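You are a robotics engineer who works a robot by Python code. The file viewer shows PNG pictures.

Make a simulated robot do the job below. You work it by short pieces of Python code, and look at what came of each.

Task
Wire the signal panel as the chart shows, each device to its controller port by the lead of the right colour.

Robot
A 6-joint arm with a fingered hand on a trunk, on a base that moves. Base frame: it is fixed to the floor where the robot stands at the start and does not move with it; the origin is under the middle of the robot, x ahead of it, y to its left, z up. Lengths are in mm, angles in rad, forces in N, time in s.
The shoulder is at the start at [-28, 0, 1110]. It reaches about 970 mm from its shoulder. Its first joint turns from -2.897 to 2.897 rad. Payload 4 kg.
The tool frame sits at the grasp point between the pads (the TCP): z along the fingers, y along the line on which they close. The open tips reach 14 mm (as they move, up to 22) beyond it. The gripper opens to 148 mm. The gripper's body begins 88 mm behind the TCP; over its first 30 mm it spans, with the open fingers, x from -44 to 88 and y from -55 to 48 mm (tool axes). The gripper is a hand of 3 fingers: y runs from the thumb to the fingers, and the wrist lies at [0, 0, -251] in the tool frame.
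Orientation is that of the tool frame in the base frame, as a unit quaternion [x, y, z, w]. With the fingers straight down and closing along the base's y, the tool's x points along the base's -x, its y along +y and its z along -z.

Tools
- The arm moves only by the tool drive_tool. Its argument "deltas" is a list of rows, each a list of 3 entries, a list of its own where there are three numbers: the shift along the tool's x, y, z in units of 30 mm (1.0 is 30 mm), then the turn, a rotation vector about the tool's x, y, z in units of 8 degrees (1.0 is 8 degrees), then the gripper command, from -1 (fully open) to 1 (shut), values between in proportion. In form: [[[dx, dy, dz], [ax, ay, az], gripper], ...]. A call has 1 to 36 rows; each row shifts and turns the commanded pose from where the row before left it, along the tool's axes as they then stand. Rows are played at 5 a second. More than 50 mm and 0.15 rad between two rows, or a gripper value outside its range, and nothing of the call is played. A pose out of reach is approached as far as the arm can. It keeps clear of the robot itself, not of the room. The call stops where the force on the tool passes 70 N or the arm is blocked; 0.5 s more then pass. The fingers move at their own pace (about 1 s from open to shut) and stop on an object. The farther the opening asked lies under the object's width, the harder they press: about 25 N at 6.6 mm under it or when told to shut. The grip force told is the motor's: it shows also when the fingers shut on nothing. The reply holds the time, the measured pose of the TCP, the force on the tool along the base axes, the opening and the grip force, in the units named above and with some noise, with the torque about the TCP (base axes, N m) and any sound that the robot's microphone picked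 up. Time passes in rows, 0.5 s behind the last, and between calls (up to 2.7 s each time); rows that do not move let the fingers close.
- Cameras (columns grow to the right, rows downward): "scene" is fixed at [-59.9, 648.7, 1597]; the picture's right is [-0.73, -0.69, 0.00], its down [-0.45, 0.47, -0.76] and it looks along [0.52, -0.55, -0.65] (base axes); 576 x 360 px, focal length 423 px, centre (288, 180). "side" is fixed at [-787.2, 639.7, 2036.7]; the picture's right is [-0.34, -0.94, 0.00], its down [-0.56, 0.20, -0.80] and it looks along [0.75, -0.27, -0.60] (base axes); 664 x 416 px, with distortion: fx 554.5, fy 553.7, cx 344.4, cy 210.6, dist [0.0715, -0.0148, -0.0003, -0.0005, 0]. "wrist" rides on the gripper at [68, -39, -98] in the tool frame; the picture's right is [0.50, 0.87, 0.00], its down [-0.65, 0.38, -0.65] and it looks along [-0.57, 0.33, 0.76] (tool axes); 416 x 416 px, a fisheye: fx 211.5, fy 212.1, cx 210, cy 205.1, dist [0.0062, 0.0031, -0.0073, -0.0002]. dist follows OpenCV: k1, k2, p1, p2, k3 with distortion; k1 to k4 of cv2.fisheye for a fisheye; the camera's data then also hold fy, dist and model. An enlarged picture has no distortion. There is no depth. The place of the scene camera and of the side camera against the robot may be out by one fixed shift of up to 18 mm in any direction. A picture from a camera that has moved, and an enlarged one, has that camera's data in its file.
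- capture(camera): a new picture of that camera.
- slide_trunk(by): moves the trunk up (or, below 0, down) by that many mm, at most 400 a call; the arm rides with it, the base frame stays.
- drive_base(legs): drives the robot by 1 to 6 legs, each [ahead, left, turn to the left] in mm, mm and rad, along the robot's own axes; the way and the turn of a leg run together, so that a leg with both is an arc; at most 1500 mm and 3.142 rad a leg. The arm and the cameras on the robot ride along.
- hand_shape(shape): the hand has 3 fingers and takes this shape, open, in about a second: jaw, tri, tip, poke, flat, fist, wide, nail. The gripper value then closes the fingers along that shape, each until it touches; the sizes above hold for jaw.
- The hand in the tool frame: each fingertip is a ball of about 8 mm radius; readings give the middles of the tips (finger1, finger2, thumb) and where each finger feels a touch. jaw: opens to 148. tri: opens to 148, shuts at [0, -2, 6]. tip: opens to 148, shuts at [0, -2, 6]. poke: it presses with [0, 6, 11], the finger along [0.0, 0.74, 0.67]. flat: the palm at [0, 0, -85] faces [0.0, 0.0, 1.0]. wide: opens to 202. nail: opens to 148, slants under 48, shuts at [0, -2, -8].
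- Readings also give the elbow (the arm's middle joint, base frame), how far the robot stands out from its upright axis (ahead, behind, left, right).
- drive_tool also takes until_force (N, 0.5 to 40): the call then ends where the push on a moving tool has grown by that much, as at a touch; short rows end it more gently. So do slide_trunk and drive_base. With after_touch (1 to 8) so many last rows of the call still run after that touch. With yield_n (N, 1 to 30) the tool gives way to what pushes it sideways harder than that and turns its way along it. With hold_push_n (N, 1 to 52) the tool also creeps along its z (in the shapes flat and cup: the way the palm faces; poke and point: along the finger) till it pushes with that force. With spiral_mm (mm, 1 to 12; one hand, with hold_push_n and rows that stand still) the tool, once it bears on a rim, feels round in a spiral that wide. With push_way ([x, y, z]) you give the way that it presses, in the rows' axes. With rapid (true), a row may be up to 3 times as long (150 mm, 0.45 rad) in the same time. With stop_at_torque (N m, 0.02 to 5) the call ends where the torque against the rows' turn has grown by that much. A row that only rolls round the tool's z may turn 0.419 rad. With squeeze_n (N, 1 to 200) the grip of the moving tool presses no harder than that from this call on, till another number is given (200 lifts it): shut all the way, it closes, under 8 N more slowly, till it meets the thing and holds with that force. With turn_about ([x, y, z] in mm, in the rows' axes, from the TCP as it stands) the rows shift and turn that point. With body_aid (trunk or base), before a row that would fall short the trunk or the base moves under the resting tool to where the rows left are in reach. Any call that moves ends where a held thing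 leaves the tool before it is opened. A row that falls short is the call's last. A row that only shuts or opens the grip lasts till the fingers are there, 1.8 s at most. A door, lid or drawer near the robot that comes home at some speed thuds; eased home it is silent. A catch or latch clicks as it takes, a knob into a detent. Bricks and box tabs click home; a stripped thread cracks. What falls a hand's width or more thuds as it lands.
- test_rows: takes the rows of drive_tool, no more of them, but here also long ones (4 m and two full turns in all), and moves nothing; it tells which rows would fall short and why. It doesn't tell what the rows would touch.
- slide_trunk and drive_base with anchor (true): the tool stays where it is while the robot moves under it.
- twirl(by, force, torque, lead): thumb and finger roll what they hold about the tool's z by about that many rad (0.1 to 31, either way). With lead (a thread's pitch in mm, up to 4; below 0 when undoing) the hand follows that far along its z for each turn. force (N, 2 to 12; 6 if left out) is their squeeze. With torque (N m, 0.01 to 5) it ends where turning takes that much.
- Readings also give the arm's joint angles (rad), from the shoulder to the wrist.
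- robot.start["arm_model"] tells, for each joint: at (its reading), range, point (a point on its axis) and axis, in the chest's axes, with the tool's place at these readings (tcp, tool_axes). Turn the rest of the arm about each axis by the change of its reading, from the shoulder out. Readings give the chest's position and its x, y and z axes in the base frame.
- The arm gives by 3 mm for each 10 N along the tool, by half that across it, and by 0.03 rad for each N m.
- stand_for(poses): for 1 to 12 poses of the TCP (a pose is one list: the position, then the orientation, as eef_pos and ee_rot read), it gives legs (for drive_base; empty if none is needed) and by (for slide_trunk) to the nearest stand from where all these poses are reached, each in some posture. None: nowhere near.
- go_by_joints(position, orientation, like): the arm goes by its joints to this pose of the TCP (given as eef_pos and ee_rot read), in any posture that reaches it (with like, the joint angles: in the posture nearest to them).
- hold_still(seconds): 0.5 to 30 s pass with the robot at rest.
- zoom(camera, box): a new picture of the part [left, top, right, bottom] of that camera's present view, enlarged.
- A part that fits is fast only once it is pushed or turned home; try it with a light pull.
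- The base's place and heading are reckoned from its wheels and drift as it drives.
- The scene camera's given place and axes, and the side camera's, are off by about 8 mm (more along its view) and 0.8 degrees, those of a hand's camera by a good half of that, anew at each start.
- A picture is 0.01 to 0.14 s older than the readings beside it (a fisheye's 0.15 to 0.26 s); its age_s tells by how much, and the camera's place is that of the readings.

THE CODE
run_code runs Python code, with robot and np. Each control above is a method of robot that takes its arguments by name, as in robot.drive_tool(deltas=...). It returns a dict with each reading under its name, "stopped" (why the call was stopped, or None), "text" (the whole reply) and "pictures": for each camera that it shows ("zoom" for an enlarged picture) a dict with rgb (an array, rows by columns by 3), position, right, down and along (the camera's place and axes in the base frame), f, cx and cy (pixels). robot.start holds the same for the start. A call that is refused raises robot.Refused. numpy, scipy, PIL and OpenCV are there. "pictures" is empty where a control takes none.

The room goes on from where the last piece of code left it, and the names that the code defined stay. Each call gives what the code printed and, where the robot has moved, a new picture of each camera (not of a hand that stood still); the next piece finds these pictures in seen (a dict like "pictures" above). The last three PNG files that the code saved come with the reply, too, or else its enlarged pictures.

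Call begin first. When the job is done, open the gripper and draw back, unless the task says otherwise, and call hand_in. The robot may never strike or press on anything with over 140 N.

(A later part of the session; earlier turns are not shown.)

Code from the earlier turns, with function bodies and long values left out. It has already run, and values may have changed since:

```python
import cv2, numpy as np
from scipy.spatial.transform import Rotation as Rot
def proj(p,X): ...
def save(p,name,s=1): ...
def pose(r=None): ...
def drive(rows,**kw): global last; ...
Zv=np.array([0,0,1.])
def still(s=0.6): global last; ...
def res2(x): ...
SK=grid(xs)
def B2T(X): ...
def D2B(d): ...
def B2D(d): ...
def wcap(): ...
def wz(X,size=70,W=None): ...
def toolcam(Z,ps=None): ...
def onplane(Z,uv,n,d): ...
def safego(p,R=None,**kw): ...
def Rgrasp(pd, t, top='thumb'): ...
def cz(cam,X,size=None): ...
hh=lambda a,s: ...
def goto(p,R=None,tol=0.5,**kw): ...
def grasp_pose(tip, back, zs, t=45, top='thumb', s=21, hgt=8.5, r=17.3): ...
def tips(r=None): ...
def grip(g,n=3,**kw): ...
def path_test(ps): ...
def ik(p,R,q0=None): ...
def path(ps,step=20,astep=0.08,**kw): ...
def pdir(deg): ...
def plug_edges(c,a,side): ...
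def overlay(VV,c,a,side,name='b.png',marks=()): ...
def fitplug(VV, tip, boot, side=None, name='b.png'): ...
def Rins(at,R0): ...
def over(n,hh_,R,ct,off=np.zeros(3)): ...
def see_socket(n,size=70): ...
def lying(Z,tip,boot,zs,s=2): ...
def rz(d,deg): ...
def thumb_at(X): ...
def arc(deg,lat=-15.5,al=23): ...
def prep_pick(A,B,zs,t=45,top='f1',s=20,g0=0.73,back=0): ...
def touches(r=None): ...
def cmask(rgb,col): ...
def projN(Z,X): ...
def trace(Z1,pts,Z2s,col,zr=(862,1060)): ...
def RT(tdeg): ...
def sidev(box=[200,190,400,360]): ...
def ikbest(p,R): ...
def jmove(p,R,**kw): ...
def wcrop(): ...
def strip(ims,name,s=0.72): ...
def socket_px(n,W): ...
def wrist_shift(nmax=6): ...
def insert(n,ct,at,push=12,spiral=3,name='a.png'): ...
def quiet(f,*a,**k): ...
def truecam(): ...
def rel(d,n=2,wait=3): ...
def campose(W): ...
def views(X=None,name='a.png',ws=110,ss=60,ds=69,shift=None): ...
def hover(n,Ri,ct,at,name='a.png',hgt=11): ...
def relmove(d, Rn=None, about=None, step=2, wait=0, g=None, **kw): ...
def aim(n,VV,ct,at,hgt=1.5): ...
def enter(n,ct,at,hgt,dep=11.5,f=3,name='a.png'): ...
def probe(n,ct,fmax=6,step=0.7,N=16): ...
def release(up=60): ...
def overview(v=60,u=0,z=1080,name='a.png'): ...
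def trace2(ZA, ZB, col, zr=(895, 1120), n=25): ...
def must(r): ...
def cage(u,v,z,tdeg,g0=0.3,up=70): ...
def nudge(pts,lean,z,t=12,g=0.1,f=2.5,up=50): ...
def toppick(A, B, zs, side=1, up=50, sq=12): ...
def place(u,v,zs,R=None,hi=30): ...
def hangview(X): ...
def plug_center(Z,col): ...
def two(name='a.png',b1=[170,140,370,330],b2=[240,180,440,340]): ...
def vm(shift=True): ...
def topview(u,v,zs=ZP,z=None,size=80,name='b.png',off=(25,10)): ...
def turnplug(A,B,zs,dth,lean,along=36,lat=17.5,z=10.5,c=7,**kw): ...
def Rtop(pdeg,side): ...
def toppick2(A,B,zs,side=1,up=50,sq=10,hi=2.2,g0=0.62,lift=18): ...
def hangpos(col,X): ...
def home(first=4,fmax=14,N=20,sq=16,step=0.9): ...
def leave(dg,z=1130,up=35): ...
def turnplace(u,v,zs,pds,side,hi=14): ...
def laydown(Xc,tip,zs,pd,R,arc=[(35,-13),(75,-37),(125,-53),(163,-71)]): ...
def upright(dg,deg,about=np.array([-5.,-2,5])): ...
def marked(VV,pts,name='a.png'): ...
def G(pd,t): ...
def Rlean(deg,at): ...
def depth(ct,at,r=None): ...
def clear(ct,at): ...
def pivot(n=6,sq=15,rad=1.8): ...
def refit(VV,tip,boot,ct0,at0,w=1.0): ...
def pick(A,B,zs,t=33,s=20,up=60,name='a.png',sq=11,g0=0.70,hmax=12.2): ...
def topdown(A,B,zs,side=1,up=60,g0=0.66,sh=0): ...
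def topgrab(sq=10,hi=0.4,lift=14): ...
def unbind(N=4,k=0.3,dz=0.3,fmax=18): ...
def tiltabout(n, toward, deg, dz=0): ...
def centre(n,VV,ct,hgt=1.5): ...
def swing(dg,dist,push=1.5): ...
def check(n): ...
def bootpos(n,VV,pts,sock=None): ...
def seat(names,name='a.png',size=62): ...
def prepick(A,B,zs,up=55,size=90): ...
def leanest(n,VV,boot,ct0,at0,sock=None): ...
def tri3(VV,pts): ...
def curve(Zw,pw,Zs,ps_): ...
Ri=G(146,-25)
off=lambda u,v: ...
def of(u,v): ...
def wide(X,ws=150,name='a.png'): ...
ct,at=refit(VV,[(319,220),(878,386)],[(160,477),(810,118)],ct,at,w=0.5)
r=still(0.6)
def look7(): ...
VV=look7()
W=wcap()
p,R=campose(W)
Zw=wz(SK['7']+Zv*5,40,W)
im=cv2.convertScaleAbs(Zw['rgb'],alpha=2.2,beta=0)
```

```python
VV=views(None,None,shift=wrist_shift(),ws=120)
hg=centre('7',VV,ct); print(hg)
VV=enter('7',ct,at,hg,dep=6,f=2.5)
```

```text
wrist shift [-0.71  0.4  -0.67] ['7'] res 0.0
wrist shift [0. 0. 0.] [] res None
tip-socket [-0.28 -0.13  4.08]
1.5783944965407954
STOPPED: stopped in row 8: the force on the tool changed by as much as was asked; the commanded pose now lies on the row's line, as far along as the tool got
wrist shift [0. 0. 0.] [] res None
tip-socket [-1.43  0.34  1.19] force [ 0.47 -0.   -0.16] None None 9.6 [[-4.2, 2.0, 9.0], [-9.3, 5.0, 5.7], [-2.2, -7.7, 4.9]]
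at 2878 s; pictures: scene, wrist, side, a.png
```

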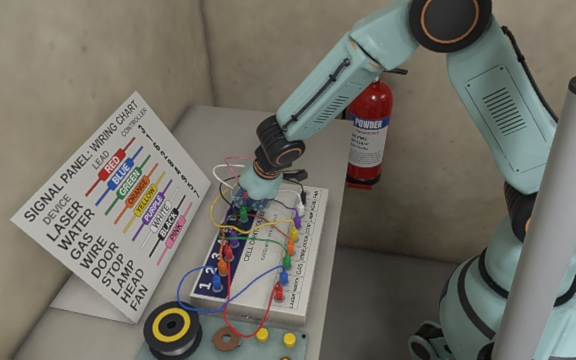

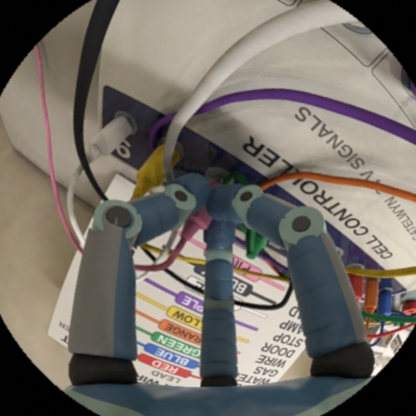

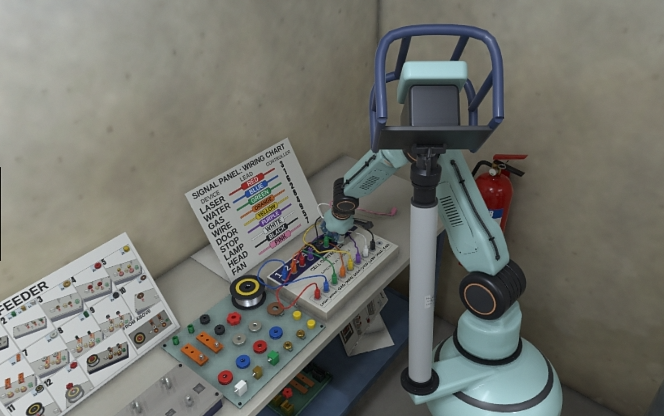

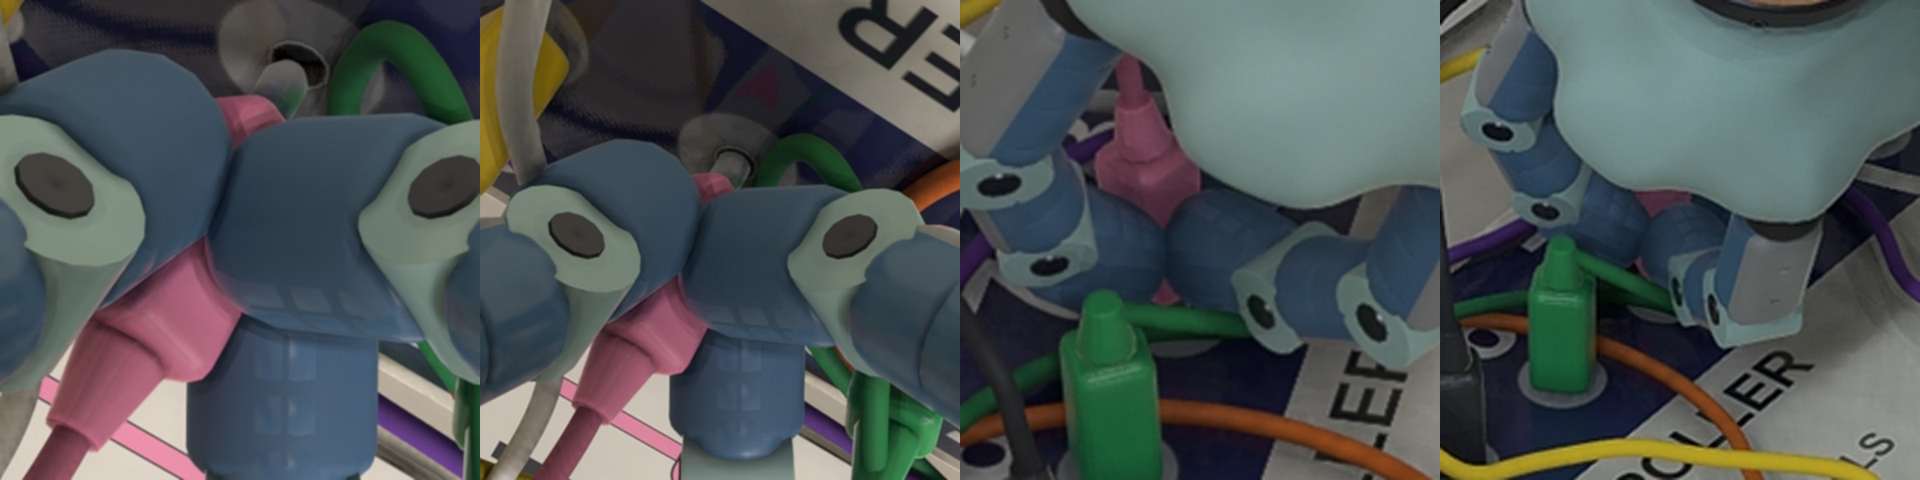

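```python
def closeup(n,size=40,alpha=2.0):
    W=wcap(); p,R=campose(W); Zw=wz(SK[n]+Zv*3,size,W)
    im=cv2.convertScaleAbs(Zw['rgb'],alpha=alpha,beta=0)
    for X,c in ((SK[n],(255,255,0)),(p+R@ct,(0,255,0))):
        cv2.drawMarker(im,tuple(np.round(proj(Zw,X)).astype(int).tolist()),c,cv2.MARKER_CROSS,7,1)
    return im
a=closeup('7')
for i in range(2):
    r=relmove(-Zv*1.0,step=1.0,wait=2); print(B2D(pose()[0]+pose()[1]@ct-SK['7']),B2D(np.array(r['mean force'])),r.get('heard'),r['grasp_force'])
b=closeup('7'); save(np.hstack([a,b]),'b.png',2)
```

```text
[-0.11  2.06  0.4 ] [0.23 0.47 1.59] None 13.5
[-0.24  1.67  0.3 ] [-0.02  1.21  2.8 ] None 13.6
at 2880 s; pictures: scene, wrist, side, b.png
```

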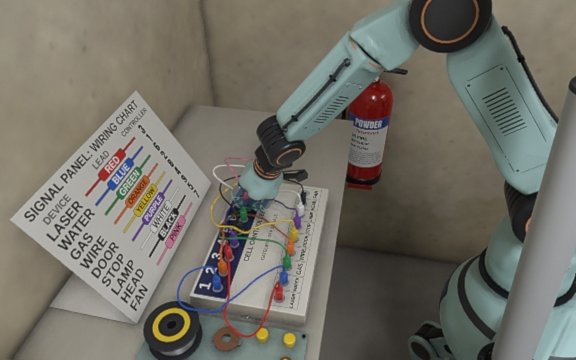

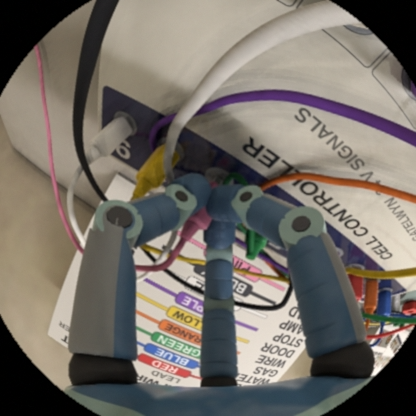

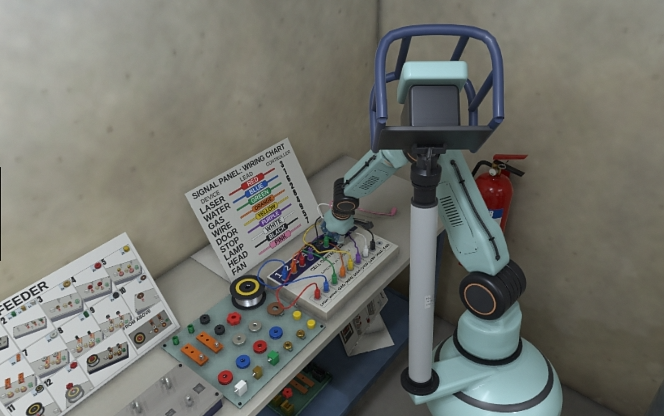

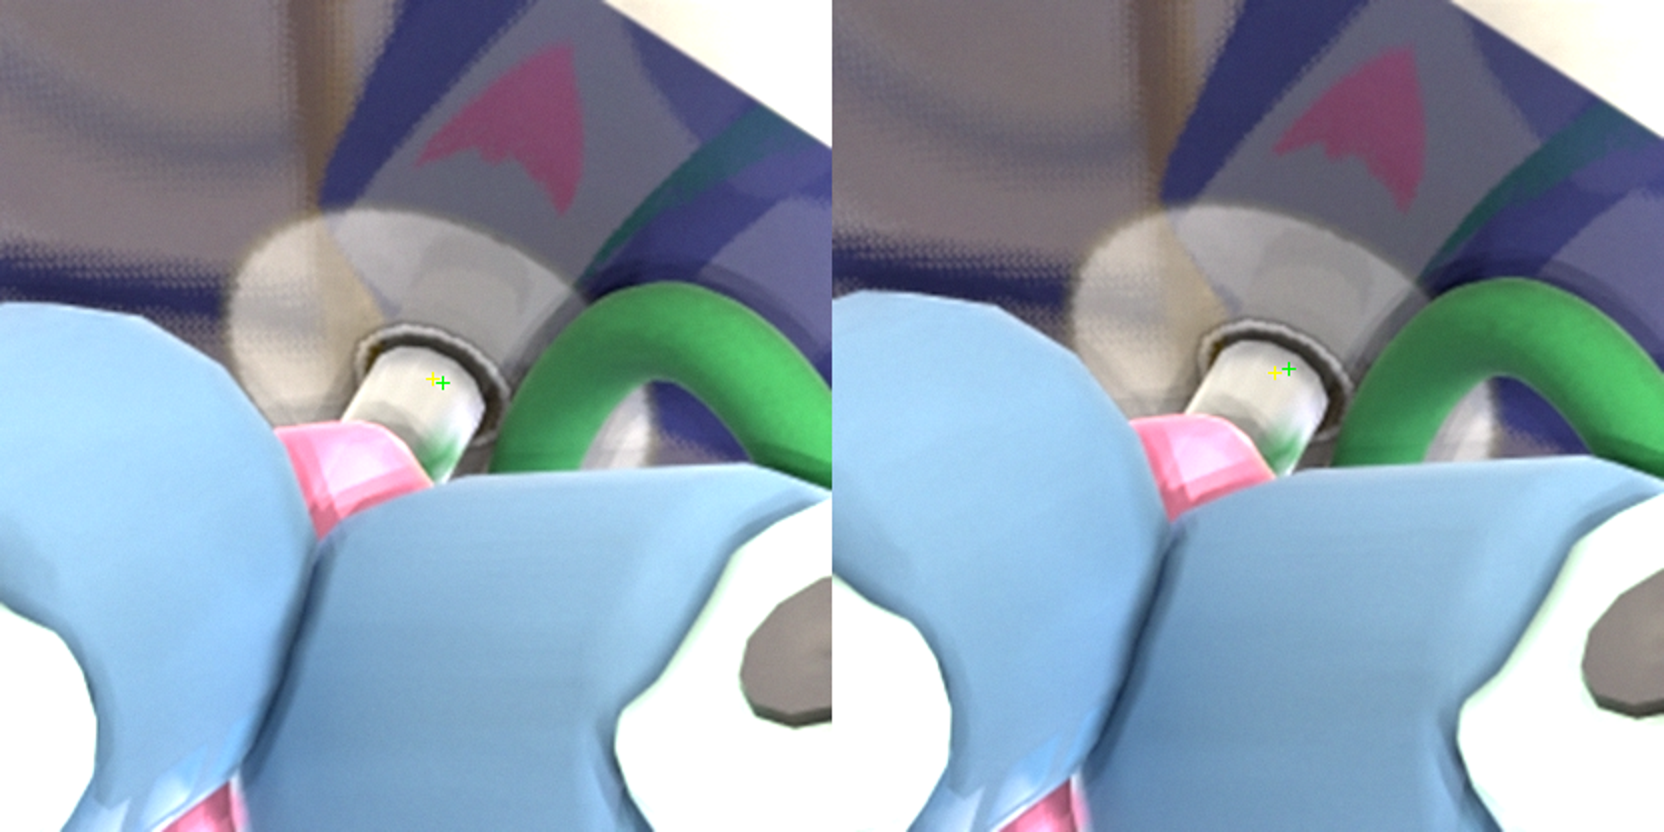

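```python
swing(153,3.6,push=0.3)
VV=views(SK['7']+Zv*22,None,ws=130); marked(VV,[SK['7']+Zv*z for z in (0,30,40,45)])
```

```text
push [0.09 1.34 3.61]
0 [-1.6  0.4  0.9] [0.74 1.06 2.61] None 14.0
1 [-3.2  2.4  1. ] [1.93 0.56 2.72] None 13.7
at 2882 s; pictures: scene, wrist, side, a.png
```

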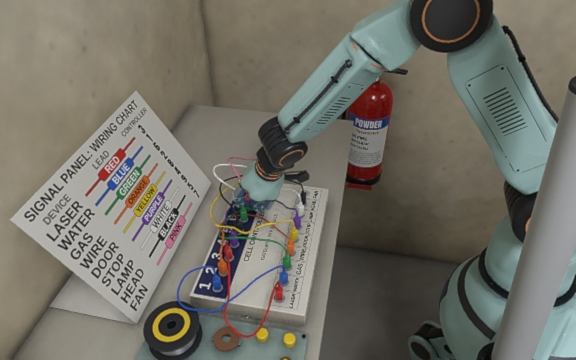

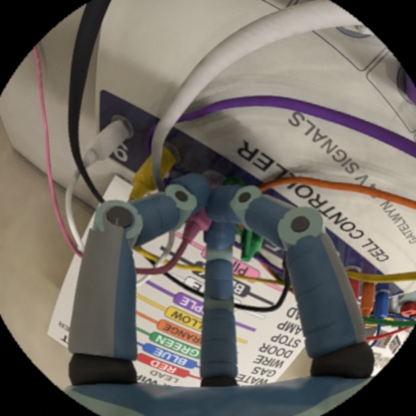

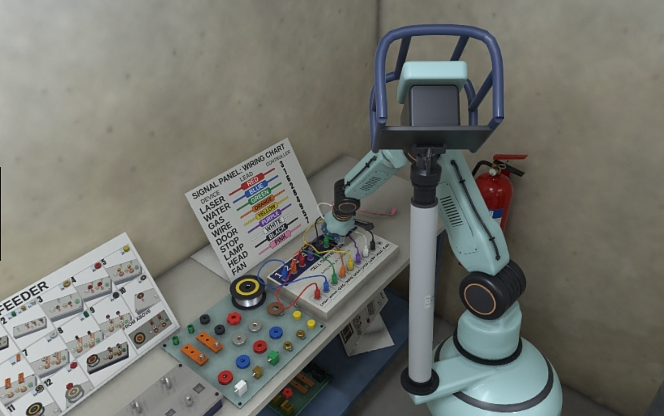

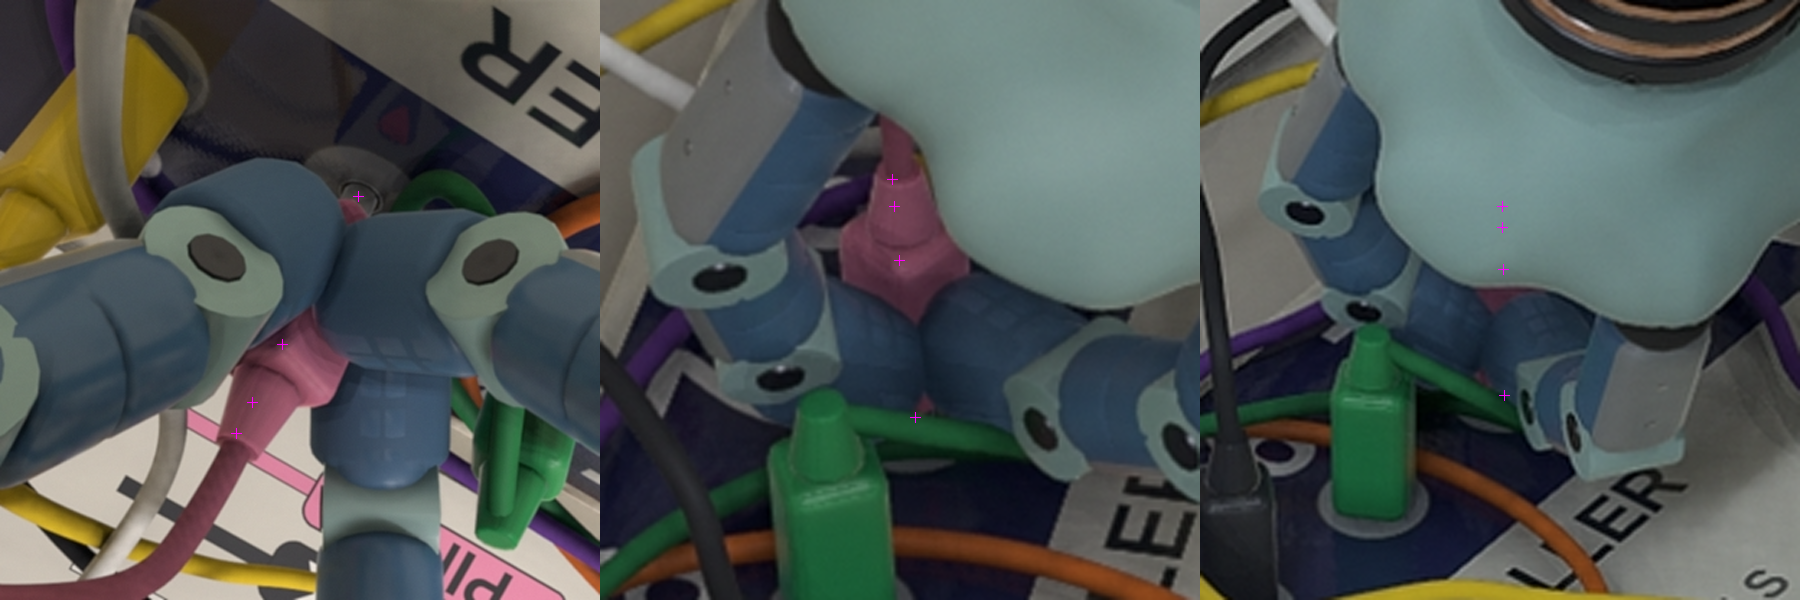

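```python
d=bootpos('7',VV,[(238,447),(898,170)],sock=(358,198))
```

```text
boot-socket [-1.26  0.55 46.97] tilt 1.6 toward 156.0 [0.3, 0.3]
at 2882 s; pictures: none, as the robot has not moved
```

```python
h=home(first=4,sq=15,fmax=13.5); print(h)
```

```text
first -2.5 [0.72 1.82 7.04] None 15.3 [[-5.0, 1.4, 6.9], [-8.4, 5.1, 5.6], [-2.5, -7.8, 5.4]]
0 -3.4 [0.21 2.17 8.8 ] None 15.0 [[-5.1, 1.1, 6.7], [-9.0, 4.1, 6.3], [-2.3, -8.0, 5.3]]
1 -5.3 [-0.24  1.47  8.55] None 14.7 [[-4.3, -0.3, 6.2], [-9.0, 5.2, 6.1], [-1.6, -8.3, 4.9]]
2 -5.5 [-0.15  1.89 10.03] None 15.0 [[-4.4, -0.4, 7.0], [-8.9, 4.7, 6.3], [-2.0, -8.3, 5.3]]
3 -4.4 [-0.81  2.02 10.37] None 14.9 [[-5.3, 0.6, 7.2], [-9.0, 5.7, 5.5], [-2.0, -8.1, 4.3]]
4 -4.6 [-1.07  1.81 11.78] None 14.6 [[-4.9, 0.0, 7.6], [-8.7, 4.0, 5.8], [-1.2, -7.2, 4.8]]
5 -5.8 [-2.05  1.86 13.64] None 14.2 [[-5.2, -0.1, 7.3], [-9.1, 3.8, 6.2], [-2.3, -8.2, 4.5]]
None
at 2888 s; pictures: scene, wrist, side, a.png
```

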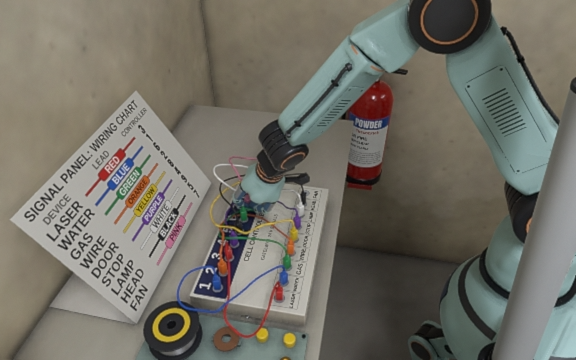

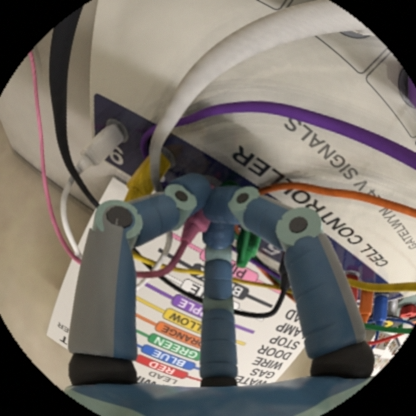

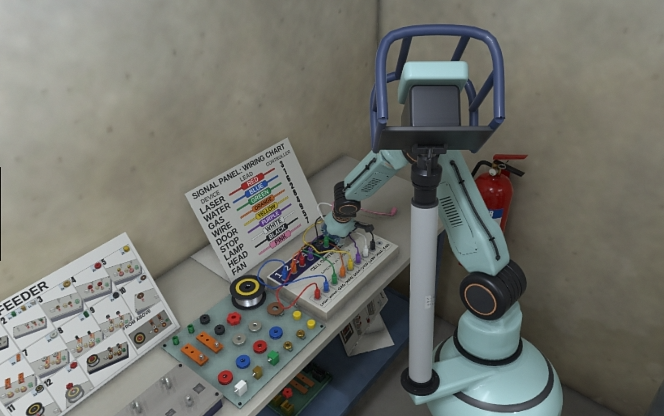

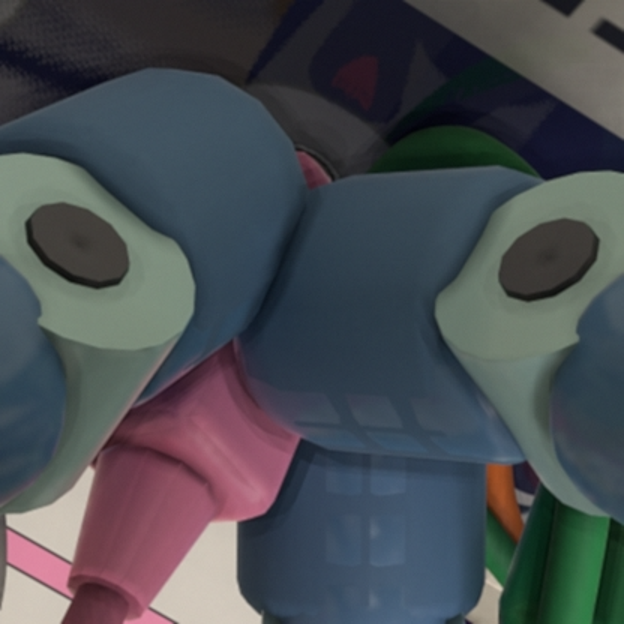

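```python
VV=views(SK['7']+Zv*22,None,ws=130); marked(VV,[SK['7']+Zv*z for z in (0,30,40,45)])
print(B2D(tips()[0]-SK['7']),B2D(tips()[1]-SK['7']),B2D(tips()[2]-SK['7']))
```

```text
[-529.02   -0.39   21.83] [-514.35   -0.57   18.94] [-535.26  -10.71   20.01]
at 2888 s; pictures: a.png
```

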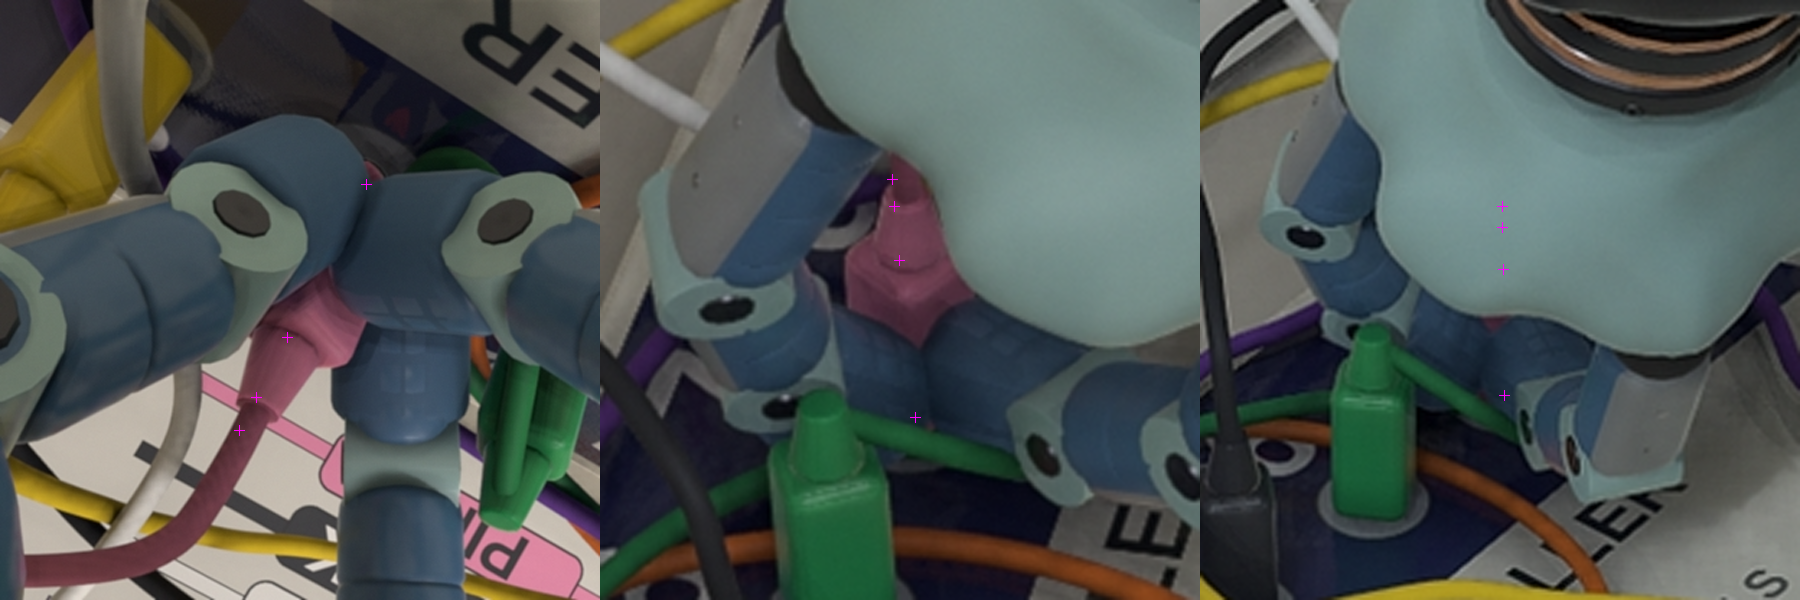

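```python
d=bootpos('7',VV,[(258,412),(906,197)],sock=(366,182))
print(tips()-B2T(SK['7']))
```

```text
boot-socket [-2.14  1.02 42.88] tilt 3.0 toward 155.0 [0.09, 0.09]
[[-11.41   7.02  21.83]
 [  1.05  14.76  18.94]
 [-11.12  -5.04  20.01]]
at 2888 s; pictures: none, as the robot has not moved
```

```python
p,R=pose(); c=R.T@(SK['7']+Zv*20-p); dR=Rot.from_rotvec(np.cross(Zv,pdir(-30))*np.deg2rad(2.5)).as_matrix()
r=relmove(pdir(130)*0.3,dR,c,step=1.5,wait=2); print(B2D(np.array(r['mean force'])),r.get('heard'),r['grasp_force'],r.get('touch'))
h=r.get('heard')
if not h: h=home(first=0.9,sq=16,fmax=16,N=4)
print(h)
```

```text
[-0.57 -0.84 10.81] None 14.6 [[-5.4, -0.5, 6.8], [-8.6, 4.0, 5.1], [-2.2, -8.0, 5.0]]
first -0.3 [-1.55 -0.14 12.63] None 16.3 [[-4.8, 0.0, 6.5], [-8.8, 3.8, 4.4], [-2.4, -8.0, 4.3]]
0 -1.5 [-2.05  0.45 14.44] None 15.9 [[-4.8, -0.1, 5.8], [-8.3, 4.2, 4.3], [-2.1, -7.5, 6.1]]
1 -2.0 [-2.32  0.13 15.53] None 16.3 [[-4.6, -0.1, 5.6], [-9.0, 3.6, 5.3], [-2.2, -8.3, 5.0]]
2 -1.7 [-2.5   0.29 16.43] None 16.3 [[-5.7, 0.5, 5.6], [-9.6, 3.5, 5.6], [-2.4, -7.7, 4.6]]
None
at 2892 s; pictures: scene, wrist, side, a.png
```

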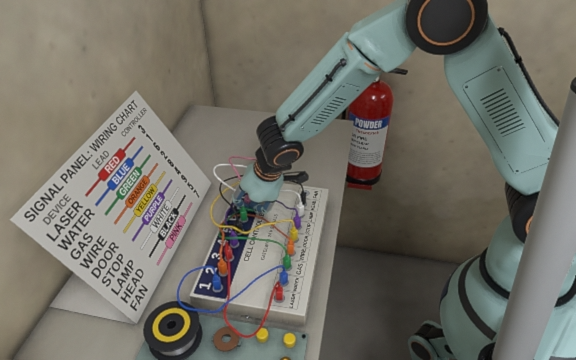

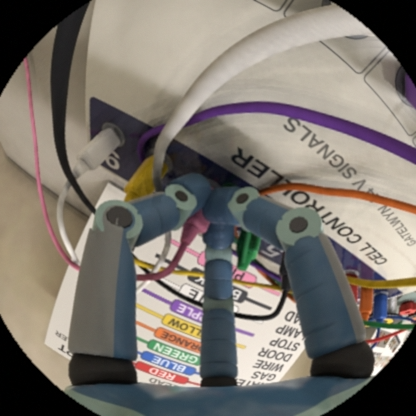

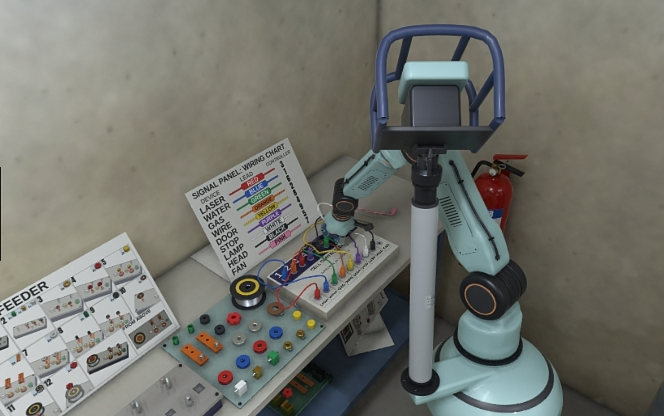

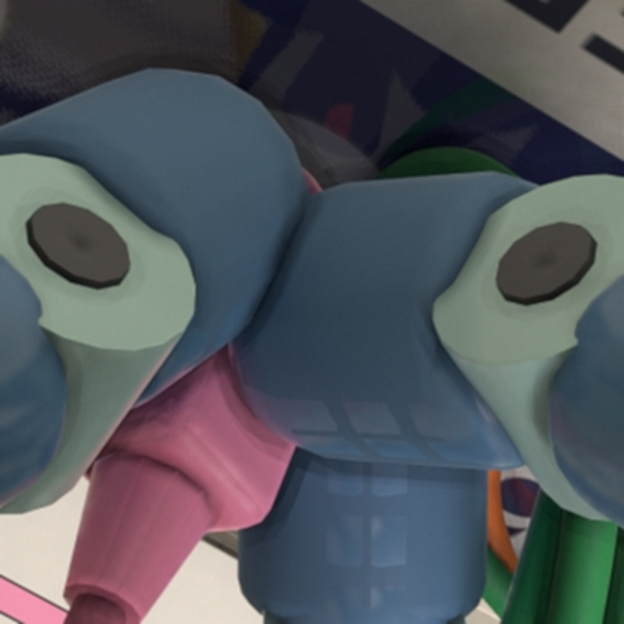

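```python
r=relmove(pdir(175)*0.8-Zv*0.2,wait=2); print(B2D(np.array(r['mean force'])),r.get('heard'),r['grasp_force'],r.get('touch'))
VV=views(SK['7']+Zv*22,None,ws=130); marked(VV,[SK['7']+Zv*z for z in (0,30,40,45)])
print(tips()-B2T(SK['7']), r['moment'])
```

```text
[-1.25 -0.75 16.3 ] None 16.0 [[-6.2, -0.5, 4.8], [-9.6, 3.6, 5.2], [-1.6, -8.2, 4.6]]
[[-12.18   8.05  20.2 ]
 [  0.11  15.5   17.15]
 [-11.67  -5.02  17.56]] [0.04, -0.15, 0.02]
at 2893 s; pictures: scene, wrist, side, a.png
```

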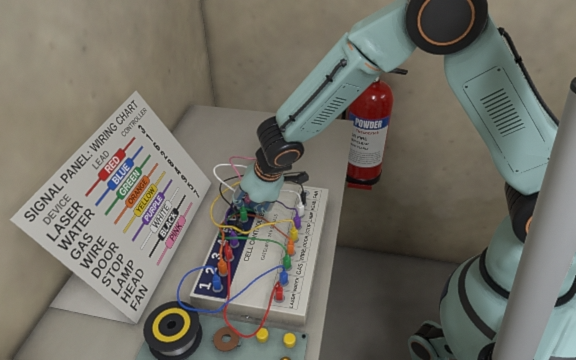

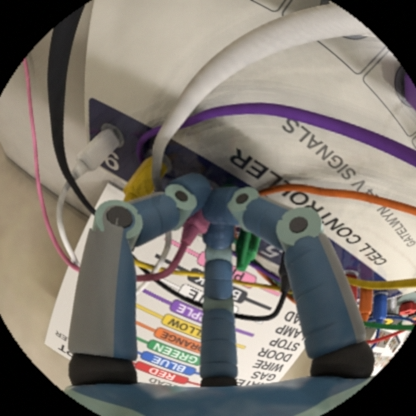

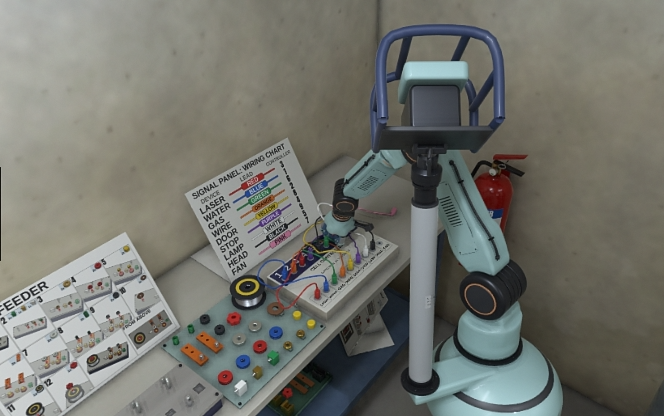

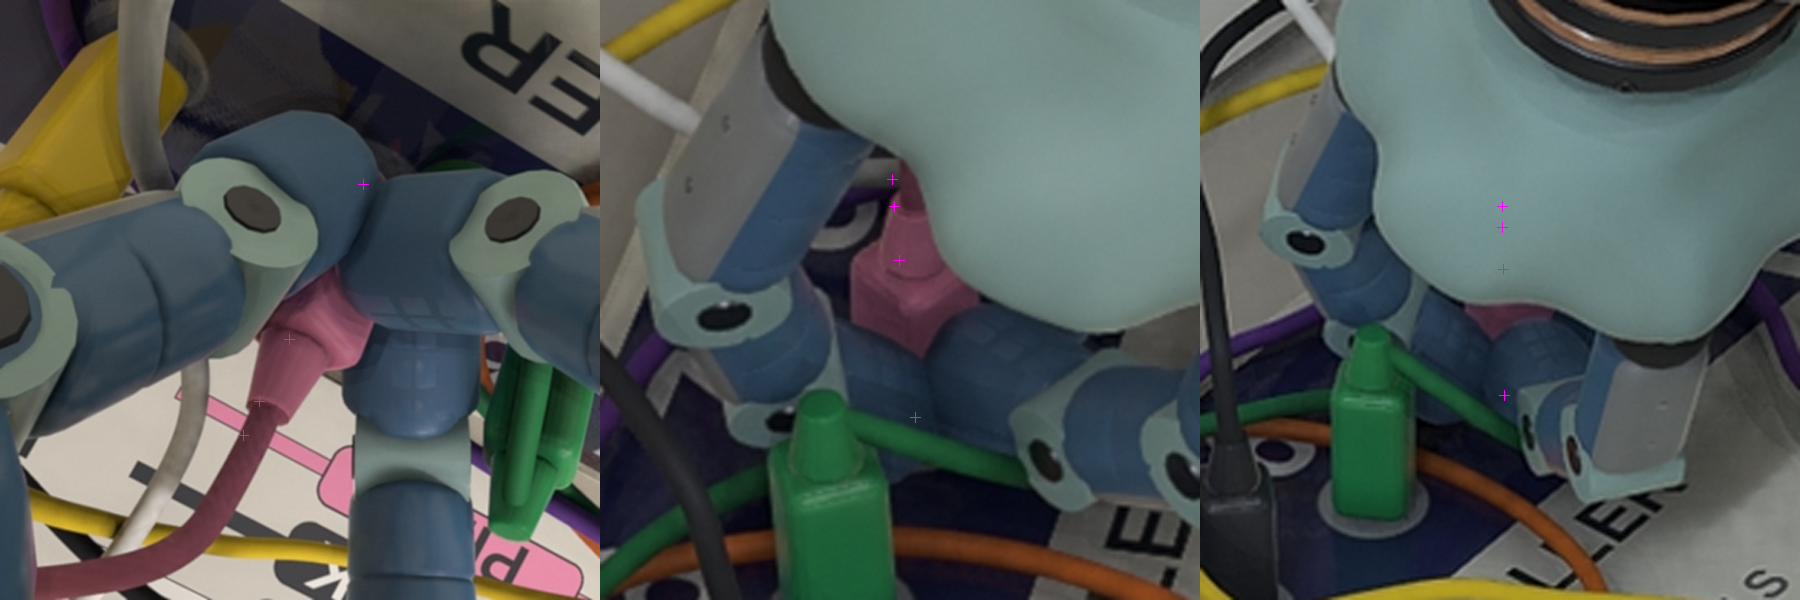

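```python
d=bootpos('7',VV,[(268,414),(911,210)],sock=(368,182))
r=relmove(Zv*2.5,step=1.3,wait=2,squeeze_n=11); print(B2D(np.array(r['mean force'])),r.get('heard'),r['grasp_force'])
for i in range(2):
    p,R=pose(); c=R.T@(SK['7']+Zv*12-p); dR=Rot.from_rotvec(np.cross(Zv,pdir(-30))*np.deg2rad(3.5)).as_matrix()
    r=relmove(np.zeros(3),dR,c,step=1.5,wait=2); print(B2D(np.array(r['mean force'])),r.get('heard'),r['grasp_force'],r.get('touch'))
VV=views(SK['7']+Zv*22,None,ws=130); marked(VV,[SK['7']+Zv*z for z in (0,30,40,45)])
```

```text
boot-socket [-2.65  1.39 42.03] tilt 3.9 toward 152.0 [0.75, 0.75]
[-0.52 -0.28 10.27] None 11.0
[-0.33 -1.15  8.86] None 11.1 [[-5.2, -1.3, 3.9], [-8.8, 4.7, 5.2], [-1.9, -8.4, 4.8]]
[ 0.13 -0.52  9.05] None 11.1 [[-5.0, -3.0, 3.6], [-7.9, 4.1, 6.1], [-2.9, -8.1, 5.4]]
at 2896 s; pictures: scene, wrist, side, a.png
```

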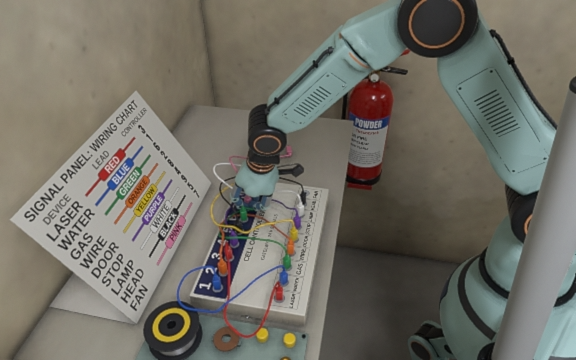

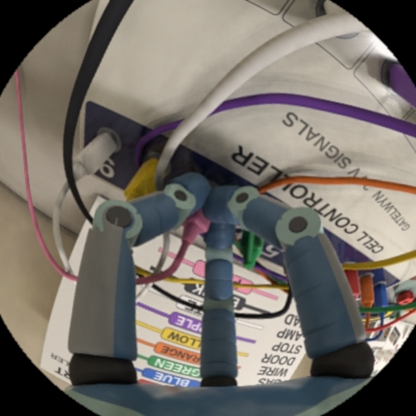

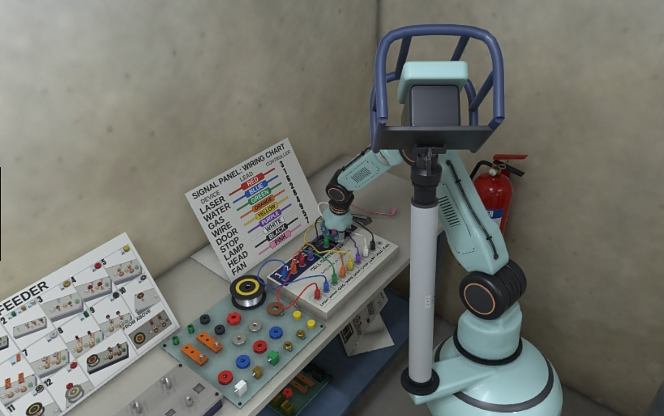

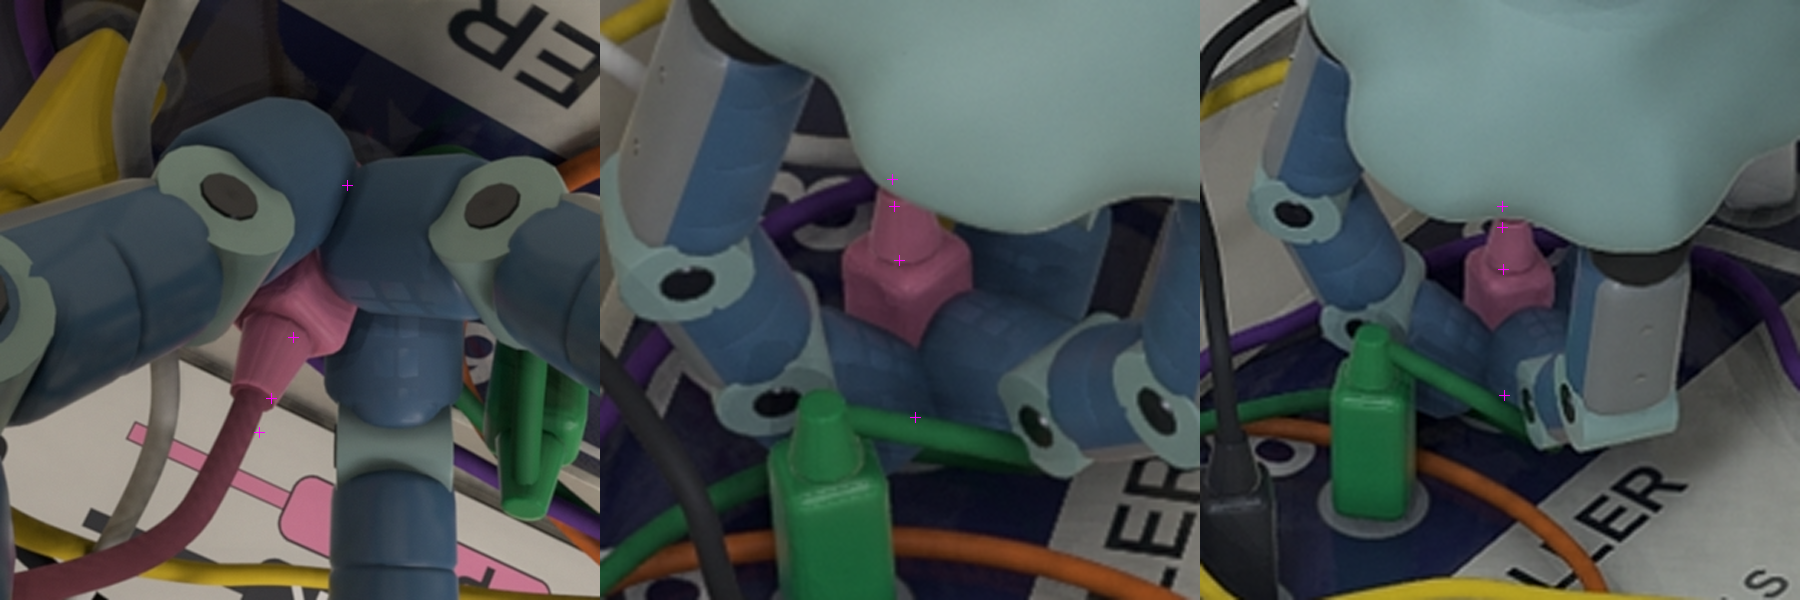

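```python
d=bootpos('7',VV,[(254,396),(903,195),(1511,220)])
h=home(first=1.0,sq=15,fmax=16,N=6); print(h)
```

```text
boot-socket [-0.52 -2.03 40.67] tilt 2.8 toward -104.0 [0.34, 0.34, 0.07]
first -0.4 [ 0.1  -0.34  9.42] None 15.3 [[-3.9, -2.5, 4.4], [-8.3, 4.2, 5.0], [-2.5, -8.1, 4.8]]
0 -4.7 [-1.6   3.49  3.55] None 15.1 None
1 -5.2 [-3.04  0.36  3.7 ] None 15.0 [None, [-9.2, 4.0, 7.0], [-2.4, -6.1, 11.4]]
2 -6.8 [-3.61 -1.25  5.72] None 15.0 [None, [-8.5, 4.0, 7.0], [-1.8, -6.2, 11.3]]
3 -6.8 [-4.05 -1.01  7.81] None 14.5 [None, None, [-2.0, -5.7, 12.1]]
4 -6.8 [-3.56 -1.24  7.68] None 14.9 [None, None, [-2.0, -6.4, 11.7]]
5 -7.0 [-4.86 -1.33 10.04] None 15.6 [None, [-7.1, 5.1, 6.3], [-0.7, -5.8, 11.8]]
None
at 2901 s; pictures: scene, wrist, side, a.png
```

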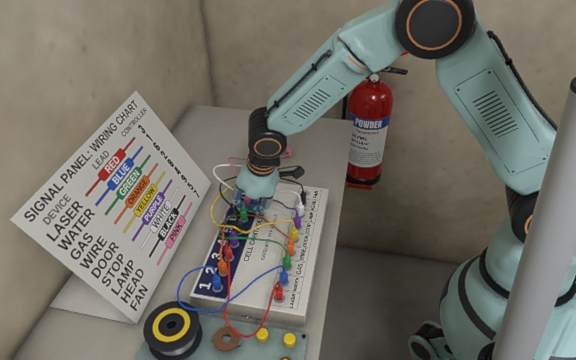

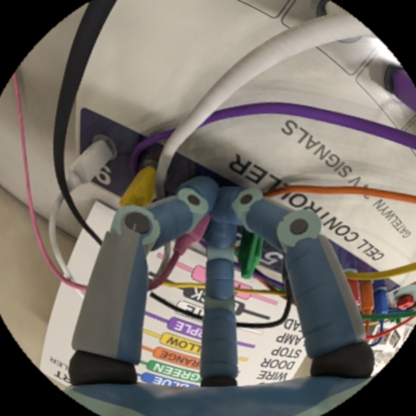

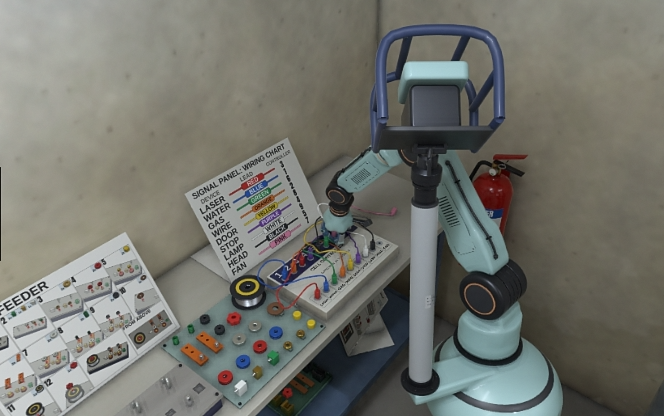

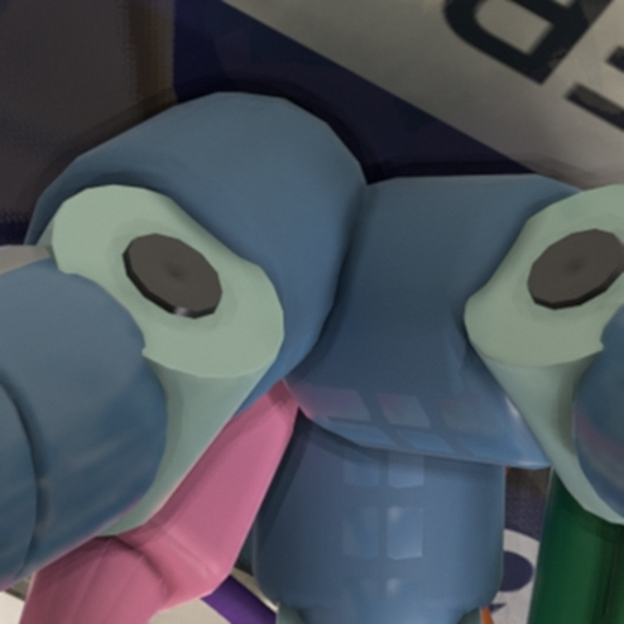

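```python
VV=views(SK['7']+Zv*22,None,ws=130); marked(VV,[SK['7']+Zv*z for z in (0,30,40,45)])
print(tips()-B2T(SK['7']),[None if x is None else (x-B2T(SK['7'])).round(1) for x in touches()])
```

```text
[[-12.1    7.83  12.83]
 [ -1.48  13.64  10.8 ]
 [-12.27  -2.55   9.14]] [None, array([-4.7,  9. ,  9.5]), array([-10.7,  -2.3,   4.4])]
at 2901 s; pictures: a.png
```

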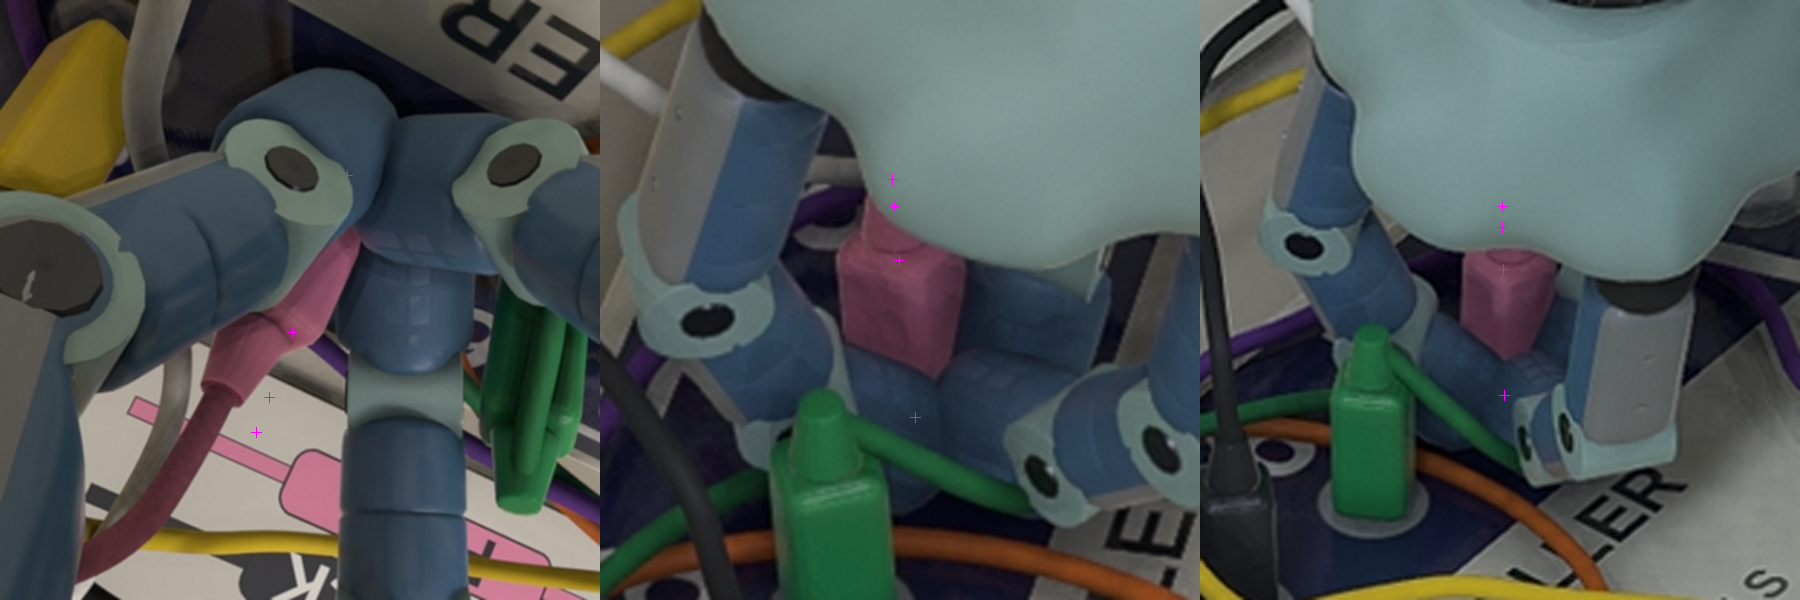

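```python
r=relmove(Zv*3,step=1.5,wait=2,squeeze_n=3); print(B2D(np.array(r['mean force'])),r.get('heard'),r['grasp_force'],r.get('touch'))
r=drive([[[0,0,0],[0,0,0],0.72]]*5); print(B2D(np.array(r['mean force'])),r.get('heard'),r['grasp_force'],r.get('touch'))
VV=views(SK['7']+Zv*22,None,ws=130); marked(VV,[SK['7']+Zv*z for z in (0,30,40,45)])
print(tips()-B2T(SK['7']))
```

```text
[-3.92  0.22  6.54] None 3.3 [None, [-7.5, 4.8, 5.6], None]
[ 2.66 -0.61  4.44] None 0.0 None
[[-23.87  15.41  10.63]
 [  6.02  13.78  16.55]
 [-13.13 -12.47  16.86]]
at 2905 s; pictures: scene, wrist, side, a.png
```

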